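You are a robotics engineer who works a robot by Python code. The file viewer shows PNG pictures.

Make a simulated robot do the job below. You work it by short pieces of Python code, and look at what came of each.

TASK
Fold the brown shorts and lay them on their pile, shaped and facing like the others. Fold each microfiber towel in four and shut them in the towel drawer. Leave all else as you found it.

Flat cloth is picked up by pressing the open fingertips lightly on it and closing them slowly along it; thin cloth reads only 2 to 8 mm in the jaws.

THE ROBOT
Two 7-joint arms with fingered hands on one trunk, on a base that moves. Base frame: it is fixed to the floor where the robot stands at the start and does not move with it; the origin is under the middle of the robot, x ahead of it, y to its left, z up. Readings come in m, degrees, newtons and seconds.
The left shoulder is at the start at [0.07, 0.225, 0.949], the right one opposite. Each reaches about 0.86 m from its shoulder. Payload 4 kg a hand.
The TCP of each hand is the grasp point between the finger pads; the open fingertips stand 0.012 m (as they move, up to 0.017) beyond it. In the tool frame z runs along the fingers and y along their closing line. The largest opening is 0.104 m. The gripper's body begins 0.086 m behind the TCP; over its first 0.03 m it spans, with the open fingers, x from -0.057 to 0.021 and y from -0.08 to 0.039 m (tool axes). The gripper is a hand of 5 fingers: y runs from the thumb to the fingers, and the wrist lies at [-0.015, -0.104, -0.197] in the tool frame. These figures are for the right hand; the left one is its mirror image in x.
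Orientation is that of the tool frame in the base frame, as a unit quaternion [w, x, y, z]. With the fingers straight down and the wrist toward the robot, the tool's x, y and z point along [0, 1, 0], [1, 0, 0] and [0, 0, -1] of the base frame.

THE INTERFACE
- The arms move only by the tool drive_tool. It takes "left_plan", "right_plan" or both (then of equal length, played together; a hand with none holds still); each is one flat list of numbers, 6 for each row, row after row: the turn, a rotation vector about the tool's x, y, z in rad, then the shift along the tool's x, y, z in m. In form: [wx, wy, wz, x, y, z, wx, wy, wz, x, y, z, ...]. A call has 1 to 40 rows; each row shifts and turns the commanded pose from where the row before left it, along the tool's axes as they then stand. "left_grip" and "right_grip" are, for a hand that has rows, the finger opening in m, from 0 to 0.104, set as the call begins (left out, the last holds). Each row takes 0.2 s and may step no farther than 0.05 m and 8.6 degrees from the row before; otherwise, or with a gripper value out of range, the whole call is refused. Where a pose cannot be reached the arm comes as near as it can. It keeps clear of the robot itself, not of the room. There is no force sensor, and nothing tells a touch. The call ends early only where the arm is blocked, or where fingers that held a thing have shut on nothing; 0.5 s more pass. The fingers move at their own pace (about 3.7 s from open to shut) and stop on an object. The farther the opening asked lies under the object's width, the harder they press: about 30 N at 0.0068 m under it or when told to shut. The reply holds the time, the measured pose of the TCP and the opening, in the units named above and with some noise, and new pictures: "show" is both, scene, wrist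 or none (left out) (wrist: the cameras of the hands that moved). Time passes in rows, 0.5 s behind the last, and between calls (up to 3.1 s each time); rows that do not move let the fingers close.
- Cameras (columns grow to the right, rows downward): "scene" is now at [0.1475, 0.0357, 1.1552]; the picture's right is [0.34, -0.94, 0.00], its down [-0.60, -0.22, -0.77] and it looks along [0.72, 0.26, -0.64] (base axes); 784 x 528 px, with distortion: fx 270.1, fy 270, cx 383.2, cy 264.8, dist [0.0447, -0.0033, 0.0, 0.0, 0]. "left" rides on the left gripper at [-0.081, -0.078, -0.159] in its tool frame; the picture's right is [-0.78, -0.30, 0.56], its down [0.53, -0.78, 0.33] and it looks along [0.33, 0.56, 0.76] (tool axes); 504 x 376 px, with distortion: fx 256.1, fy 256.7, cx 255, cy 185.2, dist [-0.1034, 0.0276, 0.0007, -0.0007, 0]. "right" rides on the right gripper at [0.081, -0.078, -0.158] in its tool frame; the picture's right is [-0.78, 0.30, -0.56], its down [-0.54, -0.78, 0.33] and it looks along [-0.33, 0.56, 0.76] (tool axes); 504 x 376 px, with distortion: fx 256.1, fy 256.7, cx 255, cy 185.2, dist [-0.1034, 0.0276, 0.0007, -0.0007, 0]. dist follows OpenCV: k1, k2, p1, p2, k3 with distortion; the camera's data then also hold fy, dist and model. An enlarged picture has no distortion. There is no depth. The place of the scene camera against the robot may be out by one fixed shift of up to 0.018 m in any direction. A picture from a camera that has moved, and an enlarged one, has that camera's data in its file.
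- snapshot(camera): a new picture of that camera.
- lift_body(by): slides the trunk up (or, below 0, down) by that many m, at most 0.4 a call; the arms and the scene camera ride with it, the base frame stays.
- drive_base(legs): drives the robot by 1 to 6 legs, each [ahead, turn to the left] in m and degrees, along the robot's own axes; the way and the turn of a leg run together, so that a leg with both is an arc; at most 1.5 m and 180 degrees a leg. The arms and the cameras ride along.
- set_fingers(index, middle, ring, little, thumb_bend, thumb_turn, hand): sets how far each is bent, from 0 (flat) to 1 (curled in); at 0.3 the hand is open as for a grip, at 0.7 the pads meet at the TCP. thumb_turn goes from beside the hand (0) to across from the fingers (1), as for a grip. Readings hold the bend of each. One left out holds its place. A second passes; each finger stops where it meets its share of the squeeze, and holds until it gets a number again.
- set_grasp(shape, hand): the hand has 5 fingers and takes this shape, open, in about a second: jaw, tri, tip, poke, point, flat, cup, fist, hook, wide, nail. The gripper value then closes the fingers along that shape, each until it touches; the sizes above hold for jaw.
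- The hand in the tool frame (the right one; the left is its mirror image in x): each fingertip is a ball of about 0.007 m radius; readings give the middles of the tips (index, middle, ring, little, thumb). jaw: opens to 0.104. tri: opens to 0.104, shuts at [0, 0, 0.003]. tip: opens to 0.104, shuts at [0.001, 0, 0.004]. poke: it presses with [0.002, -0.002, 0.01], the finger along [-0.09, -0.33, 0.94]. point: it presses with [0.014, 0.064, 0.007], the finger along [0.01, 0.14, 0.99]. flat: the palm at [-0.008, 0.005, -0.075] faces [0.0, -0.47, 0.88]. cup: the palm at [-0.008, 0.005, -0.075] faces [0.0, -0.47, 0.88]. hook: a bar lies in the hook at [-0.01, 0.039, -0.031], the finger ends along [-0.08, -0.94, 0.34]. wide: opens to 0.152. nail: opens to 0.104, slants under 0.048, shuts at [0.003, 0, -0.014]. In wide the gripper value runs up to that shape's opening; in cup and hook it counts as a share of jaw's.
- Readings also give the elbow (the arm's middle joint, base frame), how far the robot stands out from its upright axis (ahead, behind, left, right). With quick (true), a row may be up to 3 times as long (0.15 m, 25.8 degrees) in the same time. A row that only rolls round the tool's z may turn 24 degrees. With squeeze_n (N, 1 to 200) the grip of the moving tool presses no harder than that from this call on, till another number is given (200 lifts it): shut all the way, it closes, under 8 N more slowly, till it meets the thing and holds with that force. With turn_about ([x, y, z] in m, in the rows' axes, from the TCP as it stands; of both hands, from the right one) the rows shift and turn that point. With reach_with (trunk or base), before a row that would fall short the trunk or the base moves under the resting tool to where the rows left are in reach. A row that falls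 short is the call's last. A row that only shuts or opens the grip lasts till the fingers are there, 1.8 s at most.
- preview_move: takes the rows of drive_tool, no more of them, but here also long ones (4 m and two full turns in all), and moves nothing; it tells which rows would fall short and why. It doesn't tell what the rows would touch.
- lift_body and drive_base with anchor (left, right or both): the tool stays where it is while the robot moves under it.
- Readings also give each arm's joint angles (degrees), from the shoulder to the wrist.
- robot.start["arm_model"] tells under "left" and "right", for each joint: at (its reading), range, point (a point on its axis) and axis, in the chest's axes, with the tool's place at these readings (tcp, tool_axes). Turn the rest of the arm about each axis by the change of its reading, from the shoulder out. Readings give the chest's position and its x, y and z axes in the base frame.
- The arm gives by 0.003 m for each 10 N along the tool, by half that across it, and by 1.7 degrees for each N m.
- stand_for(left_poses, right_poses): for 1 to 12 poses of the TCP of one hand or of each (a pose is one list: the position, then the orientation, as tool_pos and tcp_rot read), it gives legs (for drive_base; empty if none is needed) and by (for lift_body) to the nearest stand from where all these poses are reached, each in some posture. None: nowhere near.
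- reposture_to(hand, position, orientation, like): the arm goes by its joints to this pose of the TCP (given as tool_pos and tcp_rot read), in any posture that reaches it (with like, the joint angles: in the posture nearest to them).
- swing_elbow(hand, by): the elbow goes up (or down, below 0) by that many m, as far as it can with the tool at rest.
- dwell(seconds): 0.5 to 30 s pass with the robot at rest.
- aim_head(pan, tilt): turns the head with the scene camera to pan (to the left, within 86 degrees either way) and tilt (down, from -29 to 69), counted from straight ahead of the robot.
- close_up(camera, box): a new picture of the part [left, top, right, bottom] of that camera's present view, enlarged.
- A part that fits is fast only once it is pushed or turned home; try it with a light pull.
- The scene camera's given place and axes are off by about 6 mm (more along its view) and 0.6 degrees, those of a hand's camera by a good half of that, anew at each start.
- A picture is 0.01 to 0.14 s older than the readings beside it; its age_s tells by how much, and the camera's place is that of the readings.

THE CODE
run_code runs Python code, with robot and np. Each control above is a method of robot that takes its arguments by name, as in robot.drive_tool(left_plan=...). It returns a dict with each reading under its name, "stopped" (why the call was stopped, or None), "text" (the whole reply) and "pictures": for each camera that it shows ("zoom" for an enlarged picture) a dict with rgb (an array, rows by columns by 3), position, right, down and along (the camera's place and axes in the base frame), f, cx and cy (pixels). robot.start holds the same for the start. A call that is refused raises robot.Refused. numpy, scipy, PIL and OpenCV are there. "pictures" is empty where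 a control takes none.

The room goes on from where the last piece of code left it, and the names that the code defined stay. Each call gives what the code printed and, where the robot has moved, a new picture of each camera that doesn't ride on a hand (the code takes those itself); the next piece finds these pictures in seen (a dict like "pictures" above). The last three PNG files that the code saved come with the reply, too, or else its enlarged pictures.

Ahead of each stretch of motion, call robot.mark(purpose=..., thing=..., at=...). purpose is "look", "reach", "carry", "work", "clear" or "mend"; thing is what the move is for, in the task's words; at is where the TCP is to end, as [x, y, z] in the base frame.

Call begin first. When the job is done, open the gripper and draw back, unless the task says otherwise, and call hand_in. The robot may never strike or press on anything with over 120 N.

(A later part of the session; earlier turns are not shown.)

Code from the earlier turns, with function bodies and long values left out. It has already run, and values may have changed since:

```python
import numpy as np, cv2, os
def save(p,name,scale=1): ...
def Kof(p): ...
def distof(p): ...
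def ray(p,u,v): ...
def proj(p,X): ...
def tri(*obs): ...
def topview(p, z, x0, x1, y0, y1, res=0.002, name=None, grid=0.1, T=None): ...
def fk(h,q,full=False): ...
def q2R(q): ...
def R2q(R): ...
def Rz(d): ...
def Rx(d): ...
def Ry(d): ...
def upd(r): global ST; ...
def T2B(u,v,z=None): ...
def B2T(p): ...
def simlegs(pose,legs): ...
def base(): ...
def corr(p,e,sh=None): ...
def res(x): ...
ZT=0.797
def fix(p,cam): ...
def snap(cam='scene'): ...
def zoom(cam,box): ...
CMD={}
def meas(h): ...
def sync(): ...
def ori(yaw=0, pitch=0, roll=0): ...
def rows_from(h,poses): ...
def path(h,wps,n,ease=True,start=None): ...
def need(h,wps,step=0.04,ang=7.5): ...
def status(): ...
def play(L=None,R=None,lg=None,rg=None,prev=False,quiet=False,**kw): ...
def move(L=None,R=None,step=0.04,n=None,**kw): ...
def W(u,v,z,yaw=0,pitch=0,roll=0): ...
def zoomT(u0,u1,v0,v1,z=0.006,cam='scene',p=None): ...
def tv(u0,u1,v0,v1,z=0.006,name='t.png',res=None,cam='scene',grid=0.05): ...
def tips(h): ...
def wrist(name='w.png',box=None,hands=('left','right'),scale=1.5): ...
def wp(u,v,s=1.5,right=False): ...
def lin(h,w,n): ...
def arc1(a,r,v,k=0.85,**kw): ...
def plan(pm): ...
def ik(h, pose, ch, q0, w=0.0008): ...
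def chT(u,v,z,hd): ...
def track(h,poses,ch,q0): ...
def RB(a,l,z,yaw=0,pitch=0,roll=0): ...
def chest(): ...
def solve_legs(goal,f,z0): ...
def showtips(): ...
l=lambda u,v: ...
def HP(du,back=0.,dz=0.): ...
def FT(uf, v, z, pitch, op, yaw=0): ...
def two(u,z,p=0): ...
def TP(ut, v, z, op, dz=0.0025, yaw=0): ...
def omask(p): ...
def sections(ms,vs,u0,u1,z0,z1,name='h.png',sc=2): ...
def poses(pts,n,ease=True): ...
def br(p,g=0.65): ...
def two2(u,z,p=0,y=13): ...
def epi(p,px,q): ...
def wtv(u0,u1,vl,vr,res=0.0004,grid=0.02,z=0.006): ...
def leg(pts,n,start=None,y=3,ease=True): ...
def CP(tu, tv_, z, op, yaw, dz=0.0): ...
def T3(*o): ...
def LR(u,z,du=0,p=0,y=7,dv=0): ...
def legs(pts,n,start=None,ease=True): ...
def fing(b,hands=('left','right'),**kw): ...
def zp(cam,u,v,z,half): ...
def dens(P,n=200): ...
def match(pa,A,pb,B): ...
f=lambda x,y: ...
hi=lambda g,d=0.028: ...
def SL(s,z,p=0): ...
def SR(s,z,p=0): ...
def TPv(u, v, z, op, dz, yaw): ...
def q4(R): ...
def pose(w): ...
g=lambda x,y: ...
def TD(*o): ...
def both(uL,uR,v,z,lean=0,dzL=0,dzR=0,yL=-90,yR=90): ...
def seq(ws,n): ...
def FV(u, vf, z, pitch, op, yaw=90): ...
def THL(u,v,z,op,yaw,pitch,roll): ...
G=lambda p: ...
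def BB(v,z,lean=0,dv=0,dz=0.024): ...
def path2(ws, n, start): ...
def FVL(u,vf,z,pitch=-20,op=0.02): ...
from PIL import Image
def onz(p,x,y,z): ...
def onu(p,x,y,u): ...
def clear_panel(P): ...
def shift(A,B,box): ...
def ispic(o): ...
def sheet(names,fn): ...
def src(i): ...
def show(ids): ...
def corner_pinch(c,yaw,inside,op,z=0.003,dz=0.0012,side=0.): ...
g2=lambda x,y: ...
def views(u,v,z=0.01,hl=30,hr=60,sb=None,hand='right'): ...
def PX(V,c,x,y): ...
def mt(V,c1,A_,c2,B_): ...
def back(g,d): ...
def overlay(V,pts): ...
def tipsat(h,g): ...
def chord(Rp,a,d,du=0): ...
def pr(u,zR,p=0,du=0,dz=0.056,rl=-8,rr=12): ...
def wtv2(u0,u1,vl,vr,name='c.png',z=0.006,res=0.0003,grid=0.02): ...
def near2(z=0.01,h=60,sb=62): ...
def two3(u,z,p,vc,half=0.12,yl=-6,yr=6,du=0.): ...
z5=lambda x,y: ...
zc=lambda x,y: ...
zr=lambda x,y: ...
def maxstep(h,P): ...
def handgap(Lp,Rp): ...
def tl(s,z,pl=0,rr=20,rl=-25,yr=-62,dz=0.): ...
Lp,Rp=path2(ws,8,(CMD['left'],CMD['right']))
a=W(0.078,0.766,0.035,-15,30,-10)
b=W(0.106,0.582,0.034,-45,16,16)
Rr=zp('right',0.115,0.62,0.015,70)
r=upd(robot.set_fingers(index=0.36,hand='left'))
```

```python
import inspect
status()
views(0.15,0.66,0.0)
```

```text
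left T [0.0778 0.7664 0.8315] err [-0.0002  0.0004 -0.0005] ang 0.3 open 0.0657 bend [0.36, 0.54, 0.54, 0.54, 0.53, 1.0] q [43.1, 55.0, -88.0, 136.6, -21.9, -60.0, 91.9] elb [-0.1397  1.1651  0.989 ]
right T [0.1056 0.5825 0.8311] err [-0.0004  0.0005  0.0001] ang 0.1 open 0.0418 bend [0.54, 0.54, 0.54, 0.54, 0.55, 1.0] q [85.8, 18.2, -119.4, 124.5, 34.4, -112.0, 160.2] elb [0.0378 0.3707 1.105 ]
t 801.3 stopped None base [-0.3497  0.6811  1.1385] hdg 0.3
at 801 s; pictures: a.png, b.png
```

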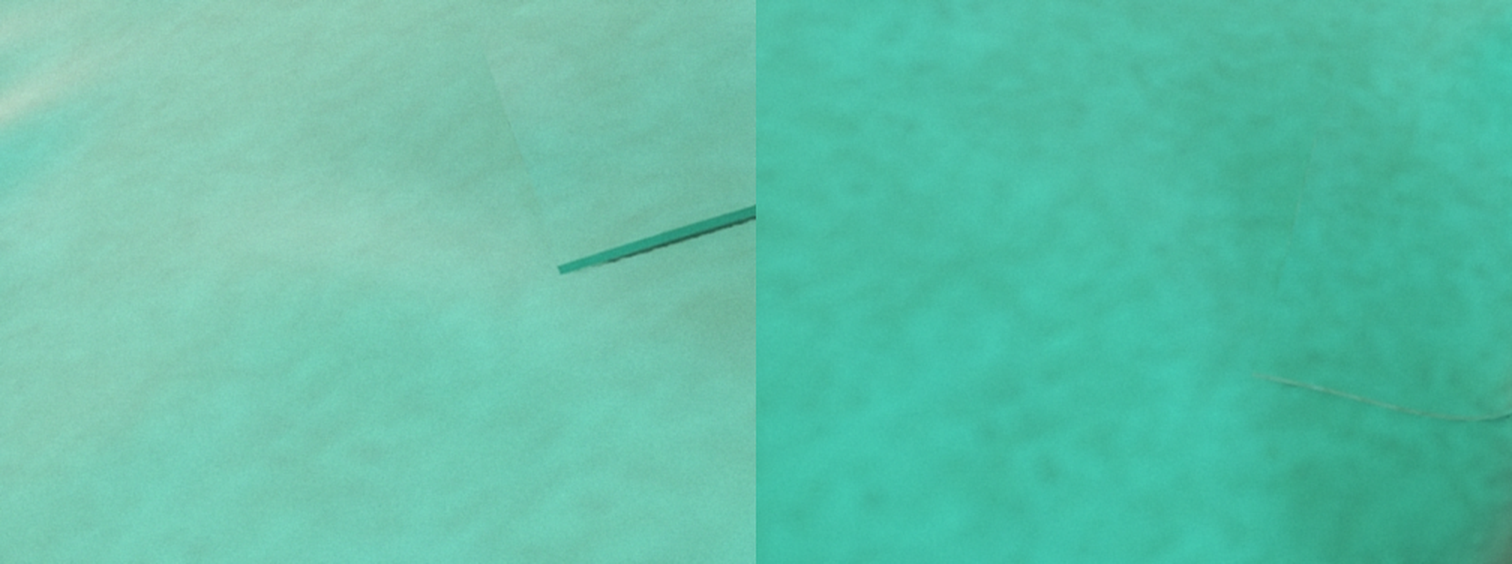

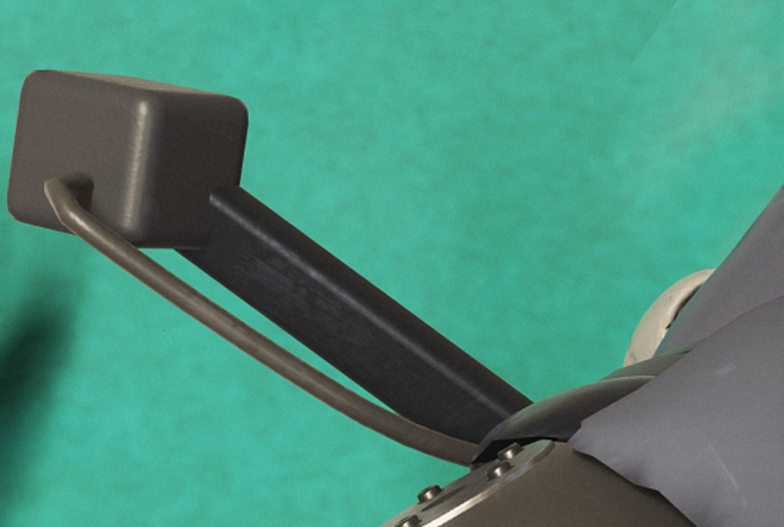

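```python
a=snap('left');b=snap('right');Image.fromarray(np.hstack([a['rgb'],b['rgb']])).resize((1512,564),Image.LANCZOS).save('a.png')
s=snap('scene');Image.fromarray(s['rgb']).resize((1176,792),Image.LANCZOS).save('b.png')
tv(0.0,0.45,0.42,0.9)
showtips()
```

```text
left [[0.1199 0.7484 0.0505]
 [0.1069 0.7695 0.0362]
 [0.1109 0.7861 0.0372]
 [0.0549 0.7719 0.0106]] [[-0.0059, 0.0508, 0.0036], [0.0114, 0.028, 0.0041], [0.028, 0.0281, 0.0001], [0.0415, 0.0311, -0.0129], [-0.0002, -0.0288, 0.0031]]
right [[0.1297 0.5684 0.0335]
 [0.1191 0.5559 0.0289]
 [0.1074 0.5426 0.0269]
 [0.0869 0.6024 0.0165]] [[0.0064, 0.0277, 0.0031], [-0.0106, 0.0277, 0.0033], [-0.0282, 0.0283, 0.0005], [-0.0421, 0.0303, -0.0119], [0.0001, -0.0291, 0.0028]]
at 801 s; pictures: a.png, b.png, t.png
```

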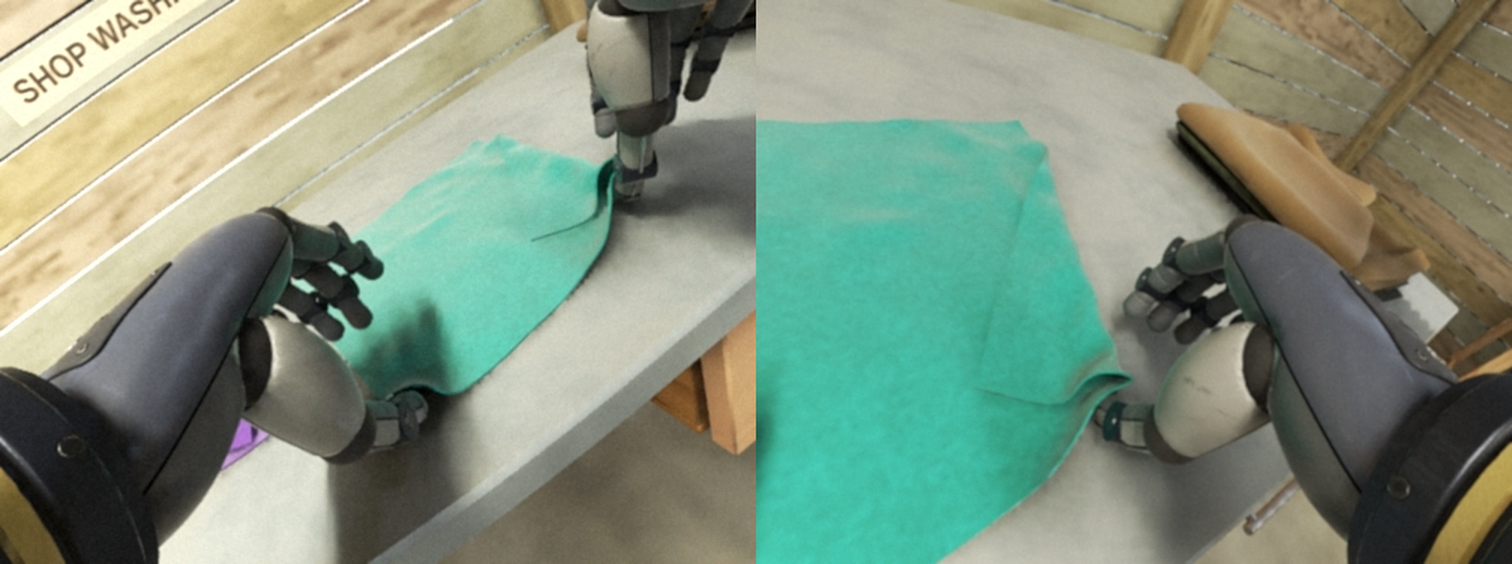

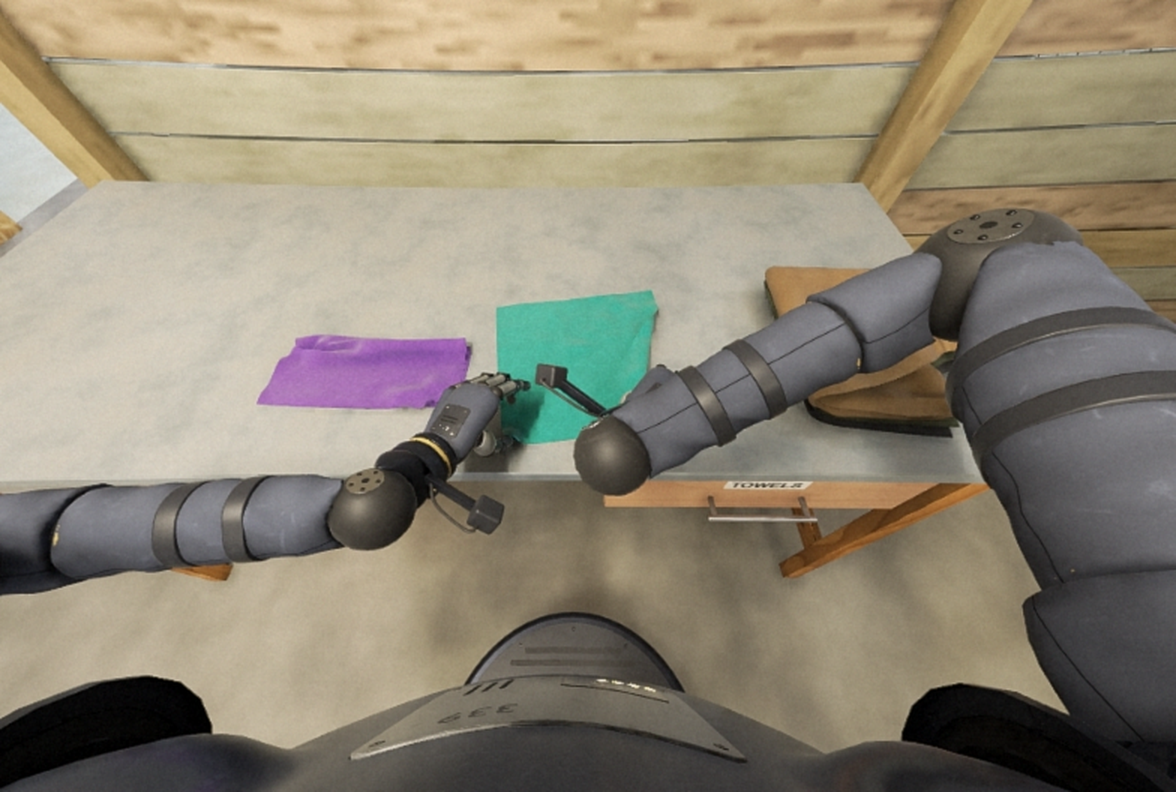

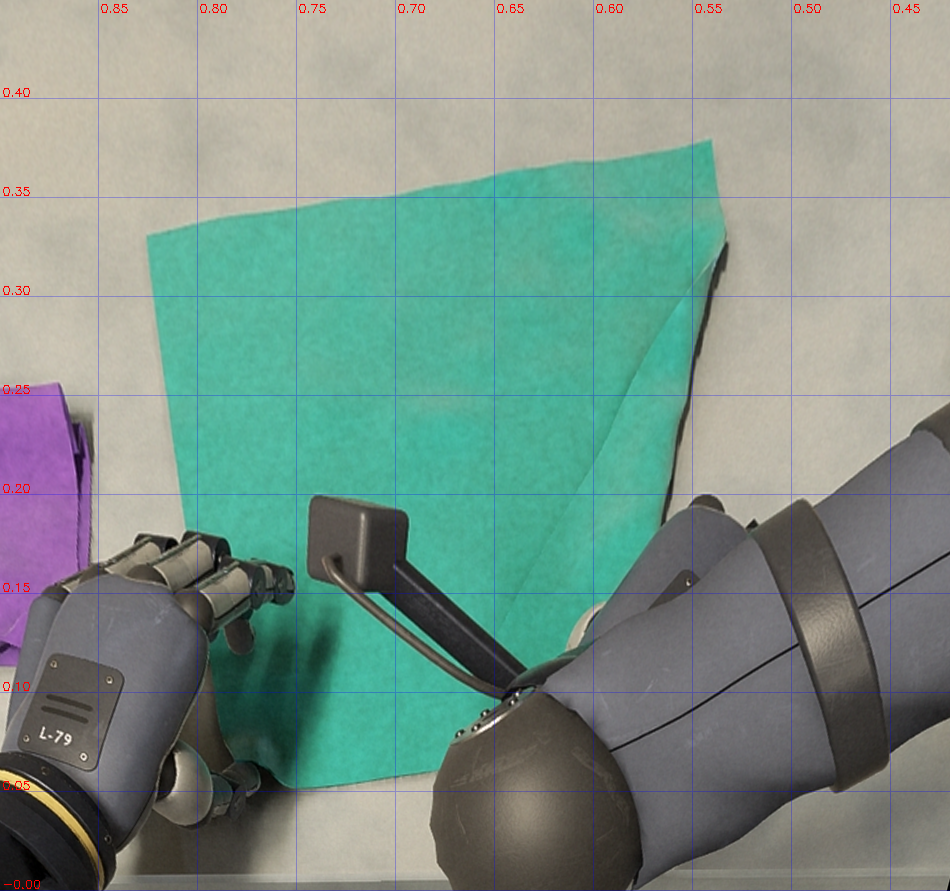

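```python
la=zp('left',0.06,0.772,0.015,45);rb=zp('right',0.095,0.61,0.02,45)
Image.fromarray(np.hstack([la['rgb'],rb['rgb']])).resize((1512,564),Image.LANCZOS).save('a.png')
gL=TPv(0.1925,0.781,0.0038,0.07,0.0004,8)
def FTv(u,v,z,pitch,op,yaw,roll=0):
    # right hand: the middle between index and middle finger tips over (u,v), undersides z over the table
    R=ori(yaw,pitch,roll);t=R@np.array([-0.002,op/2+0.0072,0.004]);return (T2B(u,v,ZT+z+0.007)-t,R)
L1=path('left',[W(0.066,0.768,0.043,-15,28,-10)],4,False)
L2=path('left',[W(0.075,0.772,0.068,-12,22,-7),W(0.14,0.782,0.06,0,8,-2),hi(gL,0.022)],14,start=L1[-1])
R1=path('right',[W(0.088,0.574,0.036,-42,14,14)],4,False)
hR=FTv(0.135,0.655,0.045,-12,0.02,55)
R2=path('right',[W(0.085,0.57,0.065,-28,10,10),W(0.10,0.59,0.075,15,0,3),hR],14,start=R1[-1],ease=False)
print(maxstep('left',L1+L2),maxstep('right',R1+R2),handgap(L1+L2,R1+R2))
r=play(L1+L2,R1+R2,prev=True)
```

```text
(np.float64(4.1), np.float64(0.016)) (np.float64(7.2), np.float64(0.018)) [ 0.055  0.058  0.061  0.064  0.082  0.085  0.075  0.065  0.053  0.04
  0.029  0.024  0.024  0.03   0.038  0.029  0.013 -0.001]
every row is in reach
left fingertips at the last pose, as now bent (base frame): [[0.789, 0.764, 0.829], [0.762, 0.774, 0.829], [0.757, 0.79, 0.833], [0.756, 0.805, 0.845], [0.71, 0.747, 0.83]]
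right fingertips at the last pose, as now bent (base frame): [[0.697, 0.636, 0.847], [0.712, 0.628, 0.847], [0.728, 0.621, 0.851], [0.742, 0.619, 0.862], [0.677, 0.583, 0.86]]
at 801 s; pictures: scene, a.png
```

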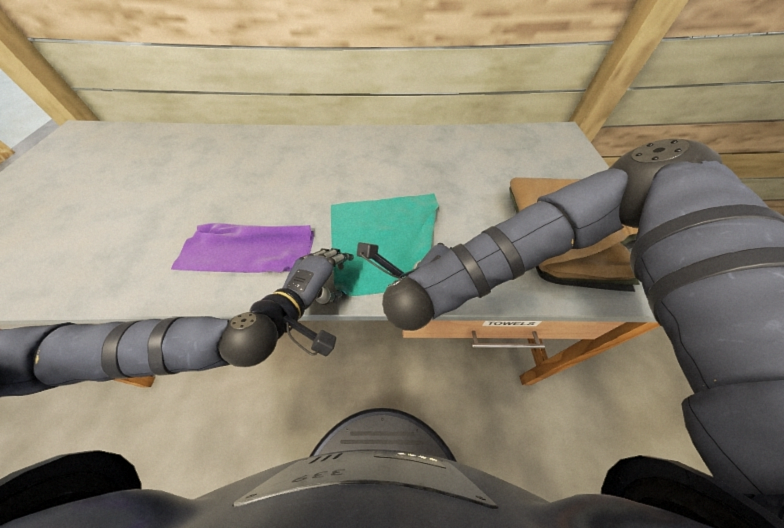

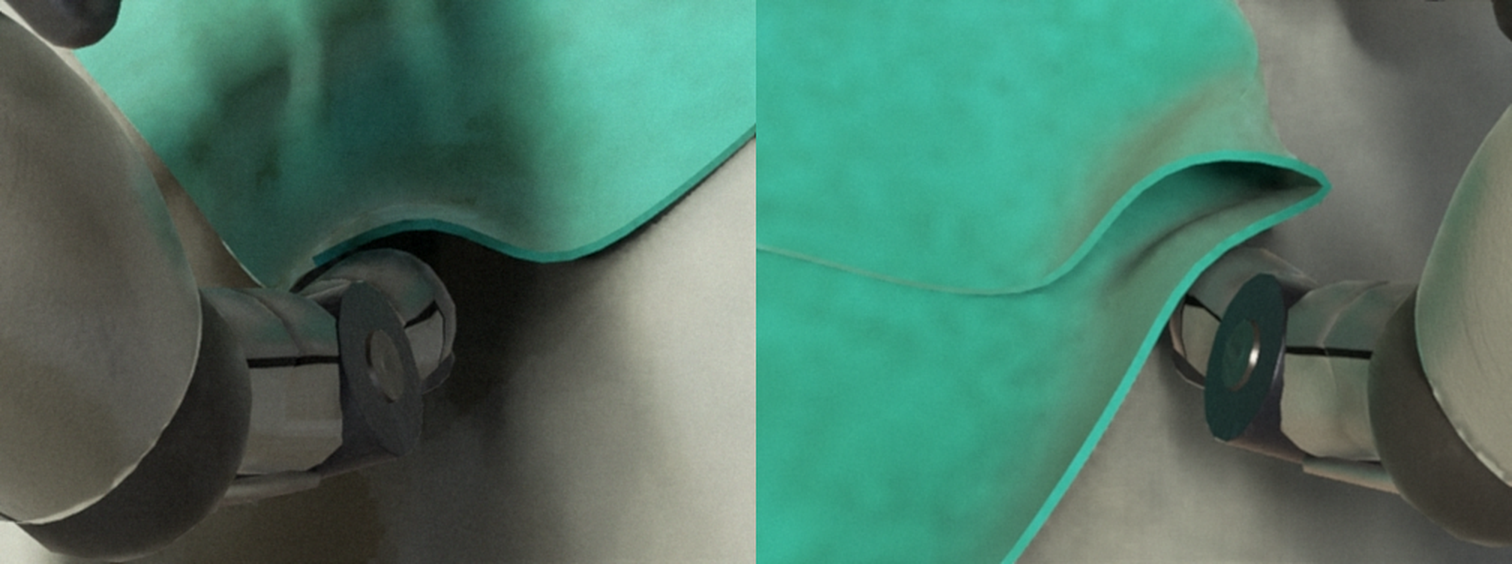

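```python
def THv(h,u,v,z,pitch,op,yaw,roll=0):
    # thumb tip over (u,v), underside z over the table
    R=ori(yaw,pitch,roll);t=R@np.array([0,-op/2-0.0078,0.003]);return (T2B(u,v,ZT+z+0.007)-t,R)
for ly,lp,lr in [(8,0,0),(8,10,-8),(8,10,8),(0,10,-8),(5,12,-12)]:
    l=THv('left',0.150,0.775,0.0035,lp,0.07,ly,lr)
    tl=np.array([[-0.006,0.042,0.0035],[0.011,0.042,0.004],[0.028,0.043,0],[0.043,0.044,-0.015]])@l[1].T+l[0]
    print((ly,lp,lr),(tl[:,2]-ZT-0.007).round(4),[ (ry,rp,float(handgap([l],[FTv(0.133,0.657,0.008,rp,0.02,ry)])[0])) for ry,rp in [(55,-12),(55,-6),(70,-8),(40,-8),(25,-8)]])
```

```text
(8, 0, 0) [0.003  0.0025 0.0065 0.0215] [(55, -12, 0.006), (55, -6, 0.015), (70, -8, 0.013), (40, -8, 0.01), (25, -8, 0.008)]
(8, 10, -8) [0.0186 0.0157 0.0175 0.0302] [(55, -12, 0.026), (55, -6, 0.036), (70, -8, 0.038), (40, -8, 0.02), (25, -8, 0.004)]
(8, 10, 8) [0.0169 0.0188 0.0252 0.042 ] [(55, -12, -0.021), (55, -6, -0.015), (70, -8, -0.013), (40, -8, -0.022), (25, -8, -0.027)]
(0, 10, -8) [0.0186 0.0157 0.0175 0.0302] [(55, -12, 0.026), (55, -6, 0.044), (70, -8, 0.048), (40, -8, 0.018), (25, -8, -0.002)]
(5, 12, -12) [0.0219 0.0179 0.0185 0.03  ] [(55, -12, 0.03), (55, -6, 0.048), (70, -8, 0.054), (40, -8, 0.02), (25, -8, -0.002)]
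at 801 s; pictures: none, as the robot has not moved
```

```python
pL=THv('left',0.152,0.775,0.0032,10,0.07,6,-9)
L1=path('left',[W(0.067,0.768,0.043,-15,28,-10)],4,False)
L2=path('left',[W(0.075,0.771,0.066,-12,24,-10),W(0.135,0.778,0.062,-2,15,-9),hi(pL,0.02)],14,start=L1[-1])
R1=path('right',[W(0.088,0.574,0.036,-42,14,14)],4,False)
hR=FTv(0.128,0.645,0.042,-7,0.016,50)
R2=path('right',[W(0.085,0.568,0.062,-28,10,10),W(0.097,0.585,0.07,12,1,4),hR],14,start=R1[-1],ease=False)
print(maxstep('left',L1+L2),maxstep('right',R1+R2),handgap(L1+L2,R1+R2))
r=play(L1+L2,R1+R2,prev=True)
if 'every row is in reach' in r['text']:
    robot.mark(purpose='reach',thing='teal microfiber towel',at=[float(x) for x in hR[0]])
    play(L1+L2,R1+R2,lg=0.07,rg=0.016);showtips()
    la=zp('left',0.11,0.68,0.01,130);rb=zp('right',0.13,0.64,0.01,110)
    Image.fromarray(np.hstack([la['rgb'],rb['rgb']])).resize((1512,564),Image.LANCZOS).save('a.png')
    tv(0.0,0.45,0.42,0.9)
```

```text
(np.float64(3.1), np.float64(0.016)) (np.float64(6.7), np.float64(0.016)) [0.055 0.058 0.061 0.064 0.083 0.086 0.079 0.072 0.063 0.053 0.045 0.042
 0.043 0.046 0.049 0.052 0.052 0.04 ]
every row is in reach
left fingertips at the last pose, as now bent (base frame): [[0.79, 0.761, 0.844], [0.764, 0.772, 0.837], [0.76, 0.788, 0.838], [0.757, 0.804, 0.848], [0.712, 0.747, 0.83]]
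right fingertips at the last pose, as now bent (base frame): [[0.694, 0.627, 0.845], [0.708, 0.618, 0.845], [0.723, 0.609, 0.848], [0.737, 0.605, 0.86], [0.669, 0.576, 0.852]]
left T [0.1938 0.7802 0.8374] err [ 0.0005  0.0004 -0.0002] ang 0.1 open 0.0682 bend [0.43, 0.43, 0.43, 0.45, 0.44, 0.99] q [58.6, 40.0, -78.0, 116.7, 19.4, -77.0, 86.2] elb [-0.0515  1.1039  1.003 ]
right T [0.1166 0.6353 0.852 ] err [-0.0005  0.0002  0.0002] ang 0.3 open 0.0155 bend [0.64, 0.64, 0.64, 0.64, 0.64, 1.0] q [107.6, 30.0, -125.9, 114.3, 70.0, -35.3, 45.3] elb [0.0042 0.3058 1.216 ]
t 805.3 stopped None base [-0.3496  0.6813  1.1382] hdg 0.3
left [[0.236  0.7782 0.0387]
 [0.2349 0.7952 0.0355]
 [0.2328 0.8126 0.0363]
 [0.1521 0.775  0.0228]] [[-0.006, 0.042, 0.003], [0.0113, 0.0421, 0.0036], [0.0285, 0.042, 0.0001], [0.0425, 0.041, -0.0115], [-0.0004, -0.0432, 0.0032]]
right [[0.1215 0.6503 0.0419]
 [0.1337 0.6391 0.0424]
 [0.1476 0.6285 0.0465]
 [0.1054 0.6226 0.0468]] [[0.0059, 0.0153, 0.0042], [-0.0107, 0.0146, 0.0038], [-0.0281, 0.0149, -0.0005], [-0.0428, 0.0172, -0.0121], [0.0004, -0.0166, 0.0033]]
at 805 s; pictures: scene, a.png, t.png
```

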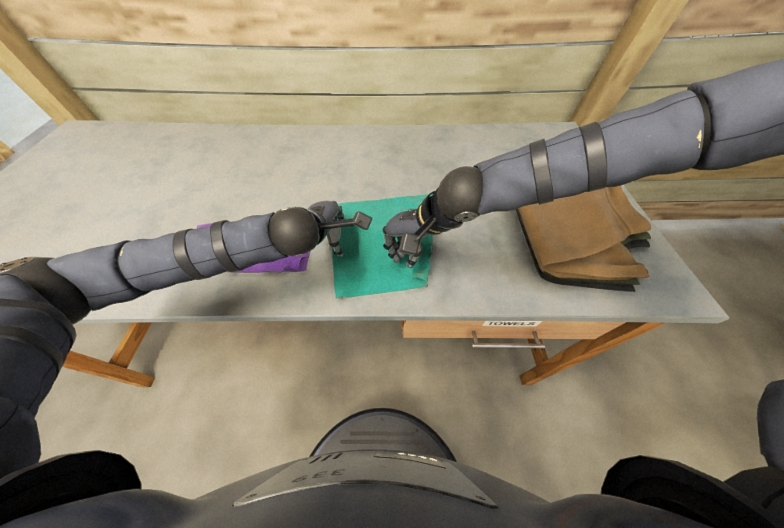

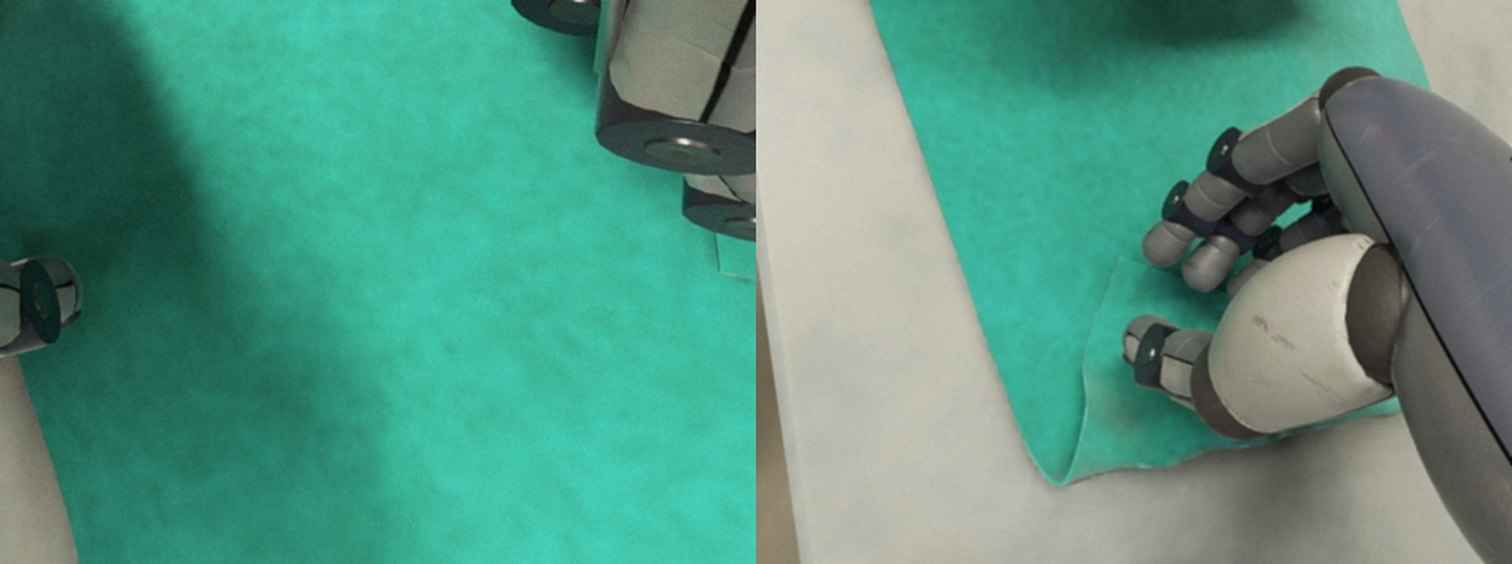

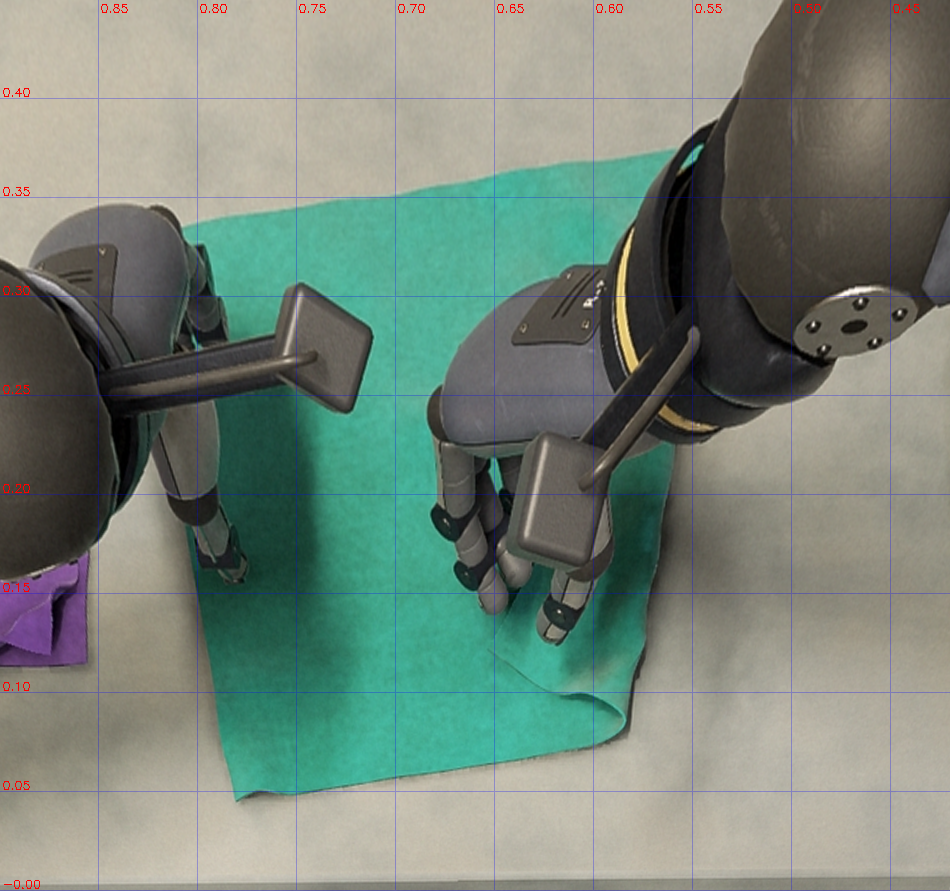

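```python
V={'left':la,'right':rb}
print(T3(PX(V,'R',1120,255),PX(V,'L',719,273)))
for z in (0.005,0.008): print(onz(*PX(V,'R',1120,255),ZT+z),onz(*PX(V,'L',719,273),ZT+z))
print(onz(*PX(V,'R',1060,485),ZT+0.01),onz(*PX(V,'R',1280,440),ZT+0.005),onz(*PX(V,'R',1398,412),ZT+0.005))
S=zp('scene',0.12,0.63,0.01,24) if False else zoomT(0.05,0.2,0.55,0.7,0.01,'scene');Image.fromarray(S['rgb']).save('b.png')
```

```text
(array([0.1245, 0.6502, 0.006 ]), array([0.0012, 0.0012]))
[0.1259 0.6495 0.802 ] [0.1237 0.6508 0.802 ]
[0.1244 0.6494 0.805 ] [0.1233 0.6518 0.805 ]
[0.0843 0.5795 0.807 ] [0.1807 0.56   0.802 ] [0.2534 0.5478 0.802 ]
at 805 s; pictures: b.png
```

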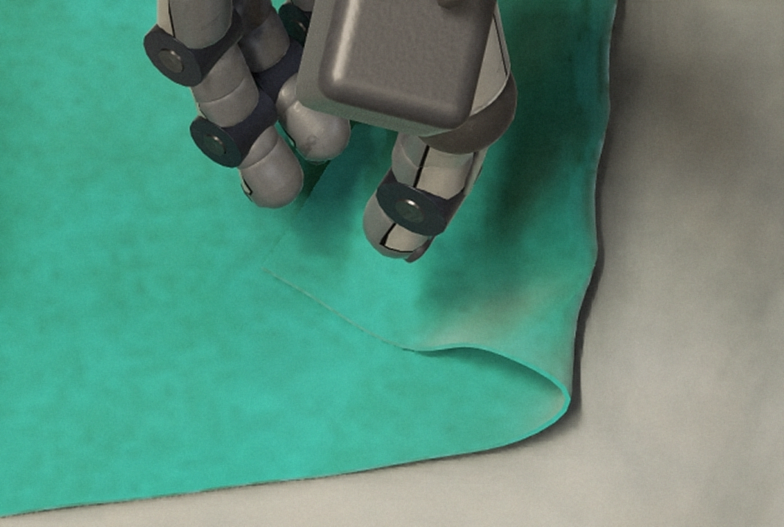

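```python
def RK(u,v,z,yaw=52): 
    R=ori(yaw,-8);t=R@np.array([0.006,0.0152,0.004]);return (T2B(u,v,ZT+z+0.007)-t,R)
a=RK(0.127,0.639,0.0066)
Lp=path('left',[pL],5);Rp=path('right',[hi(a,0.012),a],5)
Rk=path('right',[RK(0.113,0.606,0.0066),RK(0.105,0.575,0.0066)],8,start=a)
robot.mark(purpose='work',thing='teal microfiber towel',at=[float(x) for x in RK(0.103,0.49,0.008)[0]])
play(Lp+[pL]*8,Rp+Rk);showtips()
rb=zp('right',0.12,0.58,0.01,110);S=zoomT(0.03,0.25,0.48,0.70,0.01,'scene')
Image.fromarray(rb['rgb']).save('a.png');Image.fromarray(S['rgb']).save('b.png')
```

```text
left T [0.1933 0.7803 0.8193] err [-0.      0.0005  0.0017] ang 0.2 open 0.0667 bend [0.43, 0.43, 0.43, 0.45, 0.45, 0.99] q [56.8, 39.7, -78.8, 115.2, 17.4, -75.1, 86.7] elb [-0.0558  1.1025  0.996 ]
right T [0.1004 0.56   0.8168] err [-0.0004  0.0001  0.0001] ang 0.1 open 0.0155 bend [0.64, 0.64, 0.64, 0.64, 0.64, 1.0] q [101.0, 44.5, -125.4, 118.0, 66.8, -35.9, 32.3] elb [-0.035   0.2367  1.174 ]
t 808.4 stopped None base [-0.3501  0.681   1.1383] hdg 0.3
left [[0.2355 0.7782 0.0205]
 [0.2344 0.7952 0.0172]
 [0.2324 0.8126 0.018 ]
 [0.1517 0.776  0.0063]] [[-0.006, 0.042, 0.003], [0.0113, 0.0421, 0.0036], [0.0285, 0.042, 0.0001], [0.0425, 0.041, -0.0115], [0.0003, -0.0428, 0.0017]]
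right [[0.1047 0.5751 0.0065]
 [0.1174 0.5644 0.007 ]
 [0.1316 0.5544 0.0112]
 [0.0896 0.547  0.0119]] [[0.0059, 0.0153, 0.0042], [-0.0107, 0.0146, 0.0038], [-0.0281, 0.0149, -0.0005], [-0.0428, 0.0172, -0.0121], [0.0004, -0.0166, 0.0033]]
at 808 s; pictures: scene, a.png, b.png
```

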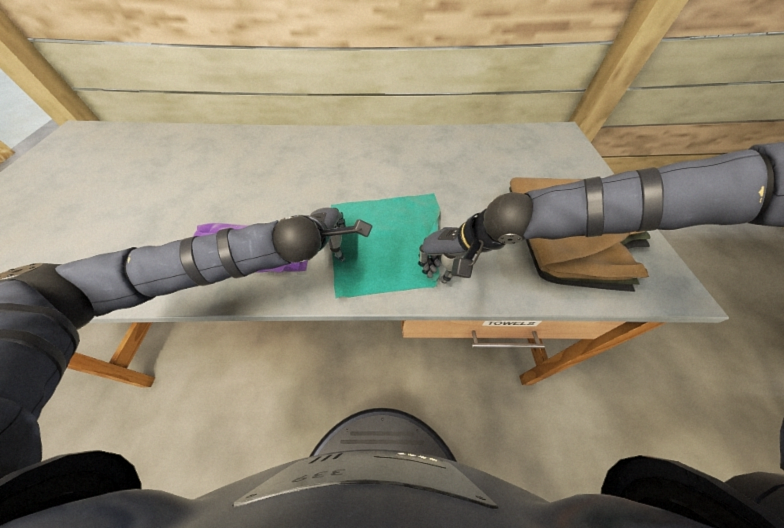

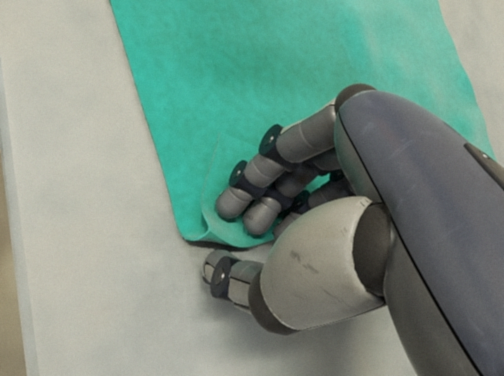

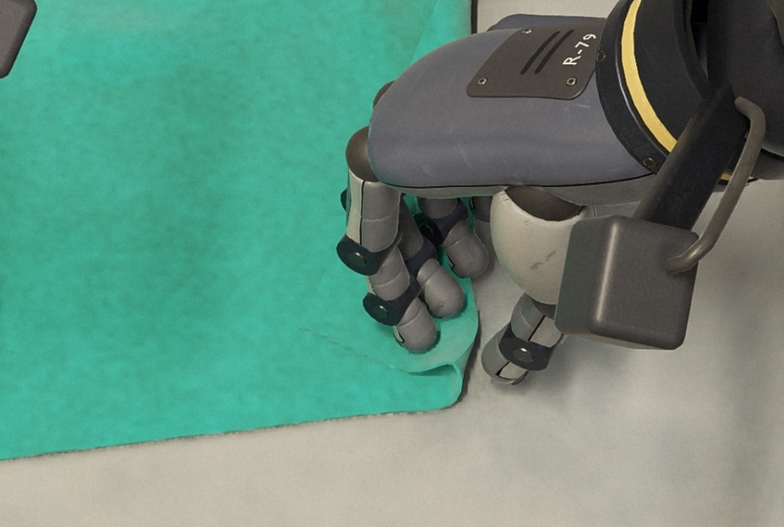

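```python
rb=zp('right',0.11,0.59,0.008,45);la=zp('left',0.11,0.59,0.008,35)
Image.fromarray(np.hstack([la['rgb'],rb['rgb']])).resize((1512,564),Image.LANCZOS).save('a.png')
V={'left':la,'right':rb,'scene':S}
print(onz(S,300,328,ZT+0.005))
tv(0.04,0.40,0.44,0.80,grid=0.02)
```

```text
Traceback (most recent call last):
  File "code356", line 1, in <module>
    rb=zp('right',0.11,0.59,0.008,45);la=zp('left',0.11,0.59,0.008,35)
                                         ~~^^^^^^^^^^^^^^^^^^^^^^^^^^^
  File "code193", line 3, in zp
    return zoom(cam,[max(0,x-half*1.34),max(0,y-half),min(503,x+half*1.34),min(375,y+half)])
  File "code14", line 9, in zoom
    def zoom(cam,box): return fix(robot.close_up(camera=cam,box=[int(b) for b in box])['pictures']['zoom'],cam)
                                  ~~~~~~~~~~~~~~^^^^^^^^^^^^^^^^^^^^^^^^^^^^^^^^^^^^^^
Refused: 733 is not a number from 0 to 504
at 808 s; pictures: 1923_zoom.png
```

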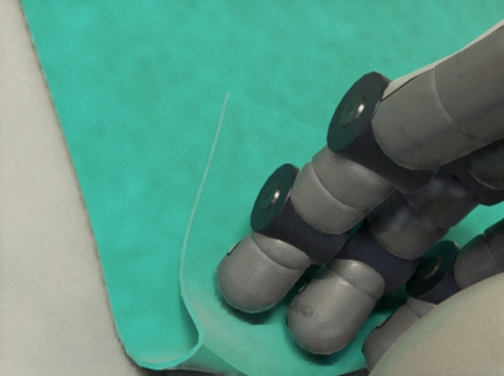

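```python
print(onz(S,300,328,ZT+0.005),onz(rb,227,94,ZT+0.005),T3((S,300,328),(rb,227,94)))
tv(0.04,0.40,0.44,0.80,grid=0.02)
Image.fromarray(rb['rgb']).resize((1008,752),Image.LANCZOS).save('a.png')
```

```text
[0.1063 0.6153 0.802 ] [0.1099 0.6109 0.802 ] (array([ 0.1165,  0.6138, -0.0086]), array([0.0012, 0.0012]))
at 808 s; pictures: t.png, a.png
```

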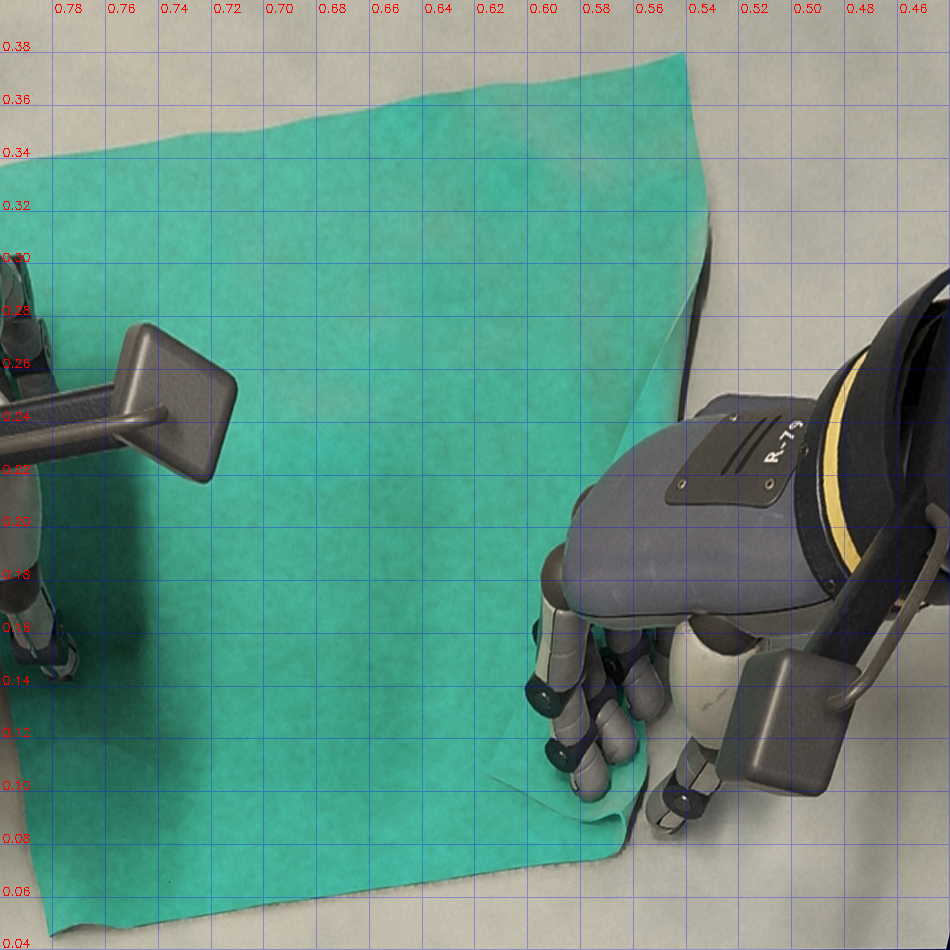

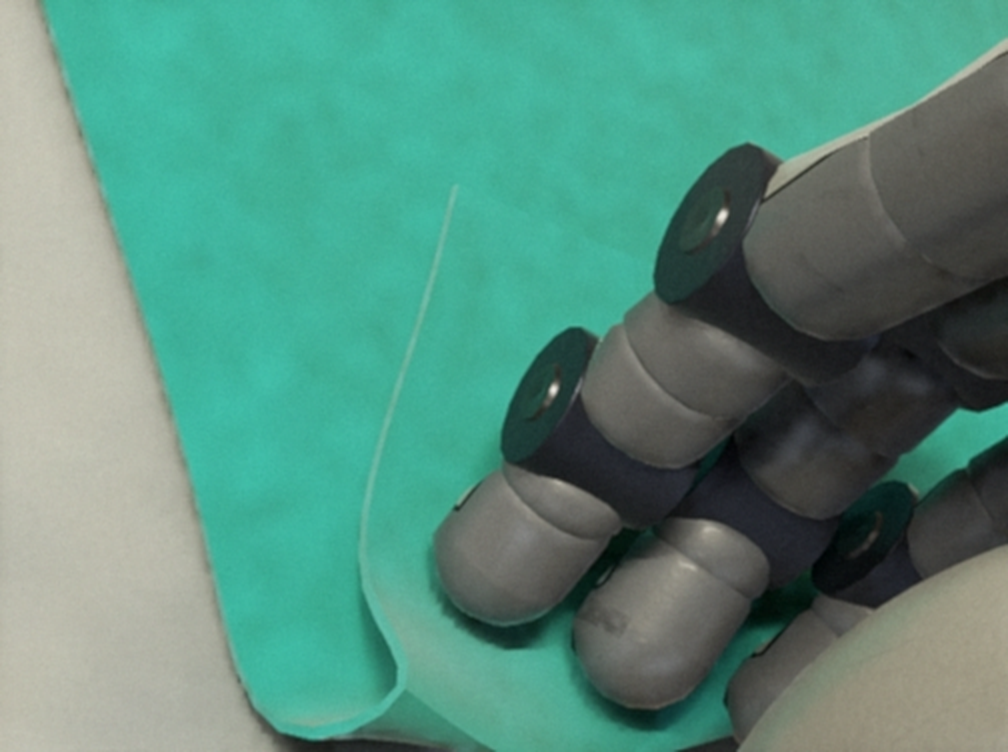

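```python
a=RK(0.113,0.600,0.0049)
R0=path('right',[RK(0.105,0.577,0.018),RK(0.112,0.598,0.018),a],6)
Rk=path('right',[RK(0.105,0.565,0.0049),RK(0.102,0.533,0.0047),RK(0.104,0.495,0.0047)],13,start=a)
play(None,R0+Rk);showtips()
rb=zp('right',0.12,0.53,0.01,90);S=zoomT(0.03,0.25,0.44,0.66,0.01,'scene')
Image.fromarray(rb['rgb']).resize((1008,752),Image.LANCZOS).save('a.png');Image.fromarray(S['rgb']).save('b.png')
```

```text
left T [0.1933 0.7794 0.8198] err [-0.0001 -0.0004  0.0022] ang 0.2 open 0.0694 bend [0.43, 0.43, 0.43, 0.45, 0.43, 0.99] q [56.8, 39.7, -78.8, 115.2, 17.3, -75.2, 86.9] elb [-0.0558  1.1025  0.996 ]
right T [0.0997 0.4803 0.8147] err [-0.0001  0.0004 -0.0001] ang 0.1 open 0.0158 bend [0.64, 0.64, 0.64, 0.64, 0.64, 1.0] q [98.6, 59.4, -122.7, 117.7, 76.1, -37.1, 10.7] elb [-0.0966  0.1809  1.155 ]
t 813.2 stopped None base [-0.3502  0.6808  1.1384] hdg 0.3
left [[0.2355 0.7775 0.021 ]
 [0.2343 0.7944 0.0177]
 [0.2323 0.8118 0.0184]
 [0.1516 0.7749 0.0058]] [[-0.006, 0.042, 0.003], [0.0113, 0.0421, 0.0036], [0.0285, 0.042, 0.0001], [0.0425, 0.041, -0.0115], [0.0004, -0.043, 0.0027]]
right [[0.104  0.4954 0.0044]
 [0.1167 0.4847 0.0049]
 [0.1314 0.4753 0.009 ]
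 [0.0889 0.4672 0.0098]] [[0.0059, 0.0153, 0.0042], [-0.0107, 0.0146, 0.0038], [-0.028, 0.0157, -0.0005], [-0.0428, 0.0172, -0.0121], [0.0004, -0.0166, 0.0033]]
at 814 s; pictures: scene, a.png, b.png
```

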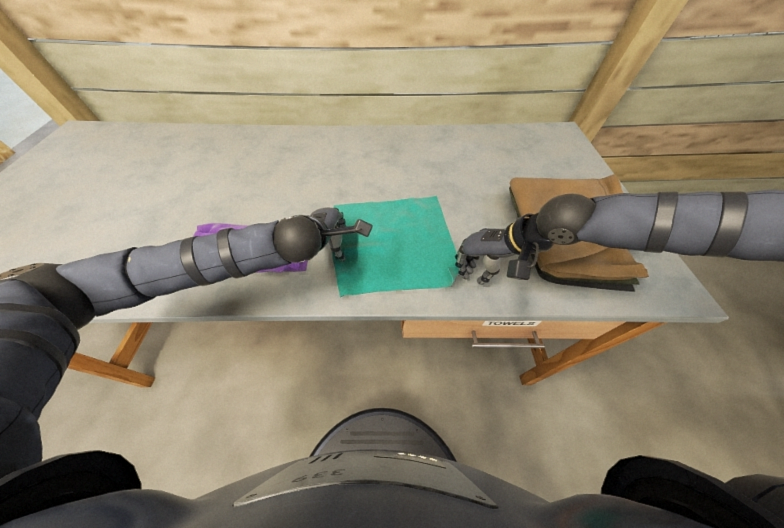

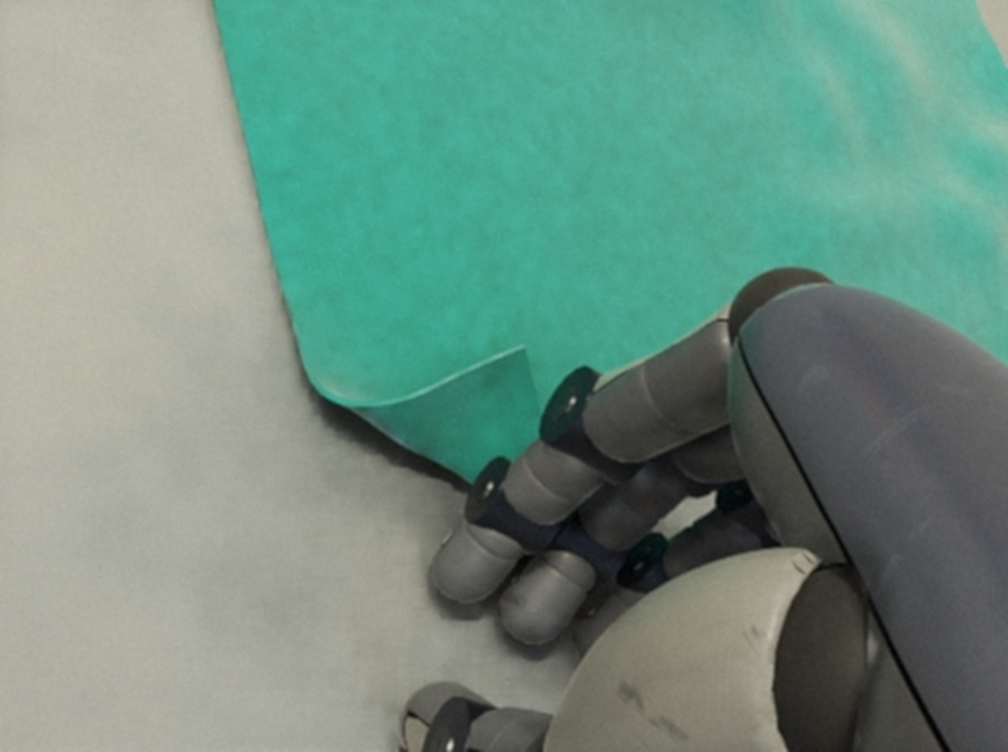

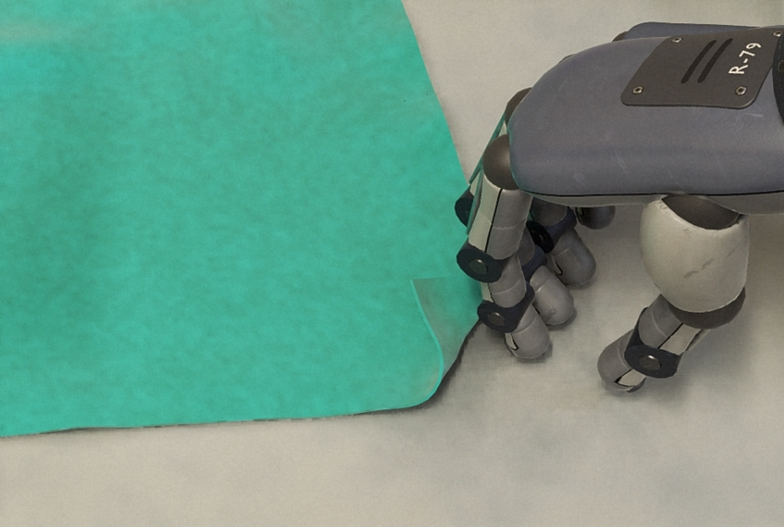

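```python
rq=lambda x,y:(rb,(x+.5)/2-.5,(y+.5)/2-.5)
print('tip',T3((S,413,280),rq(524,347)))
print('near fold',T3((S,436,392),rq(335,400)))
for z in (0.005,0.015,0.025): print(z,onz(S,413,280,ZT+z),onz(*rq(524,347),ZT+z))
tv(0.02,0.42,0.44,0.86,z=0.004,grid=0.02)
```

```text
tip (array([0.1195, 0.5353, 0.018 ]), array([0.0014, 0.0014]))
near fold (array([0.083 , 0.5299, 0.0043]), array([0.0009, 0.0009]))
0.005 [0.1267 0.5319 0.802 ] [0.1305 0.5391 0.802 ]
0.015 [0.1198 0.5347 0.812 ] [0.1234 0.5363 0.812 ]
0.025 [0.113  0.5375 0.822 ] [0.1163 0.5335 0.822 ]
at 814 s; pictures: t.png
```

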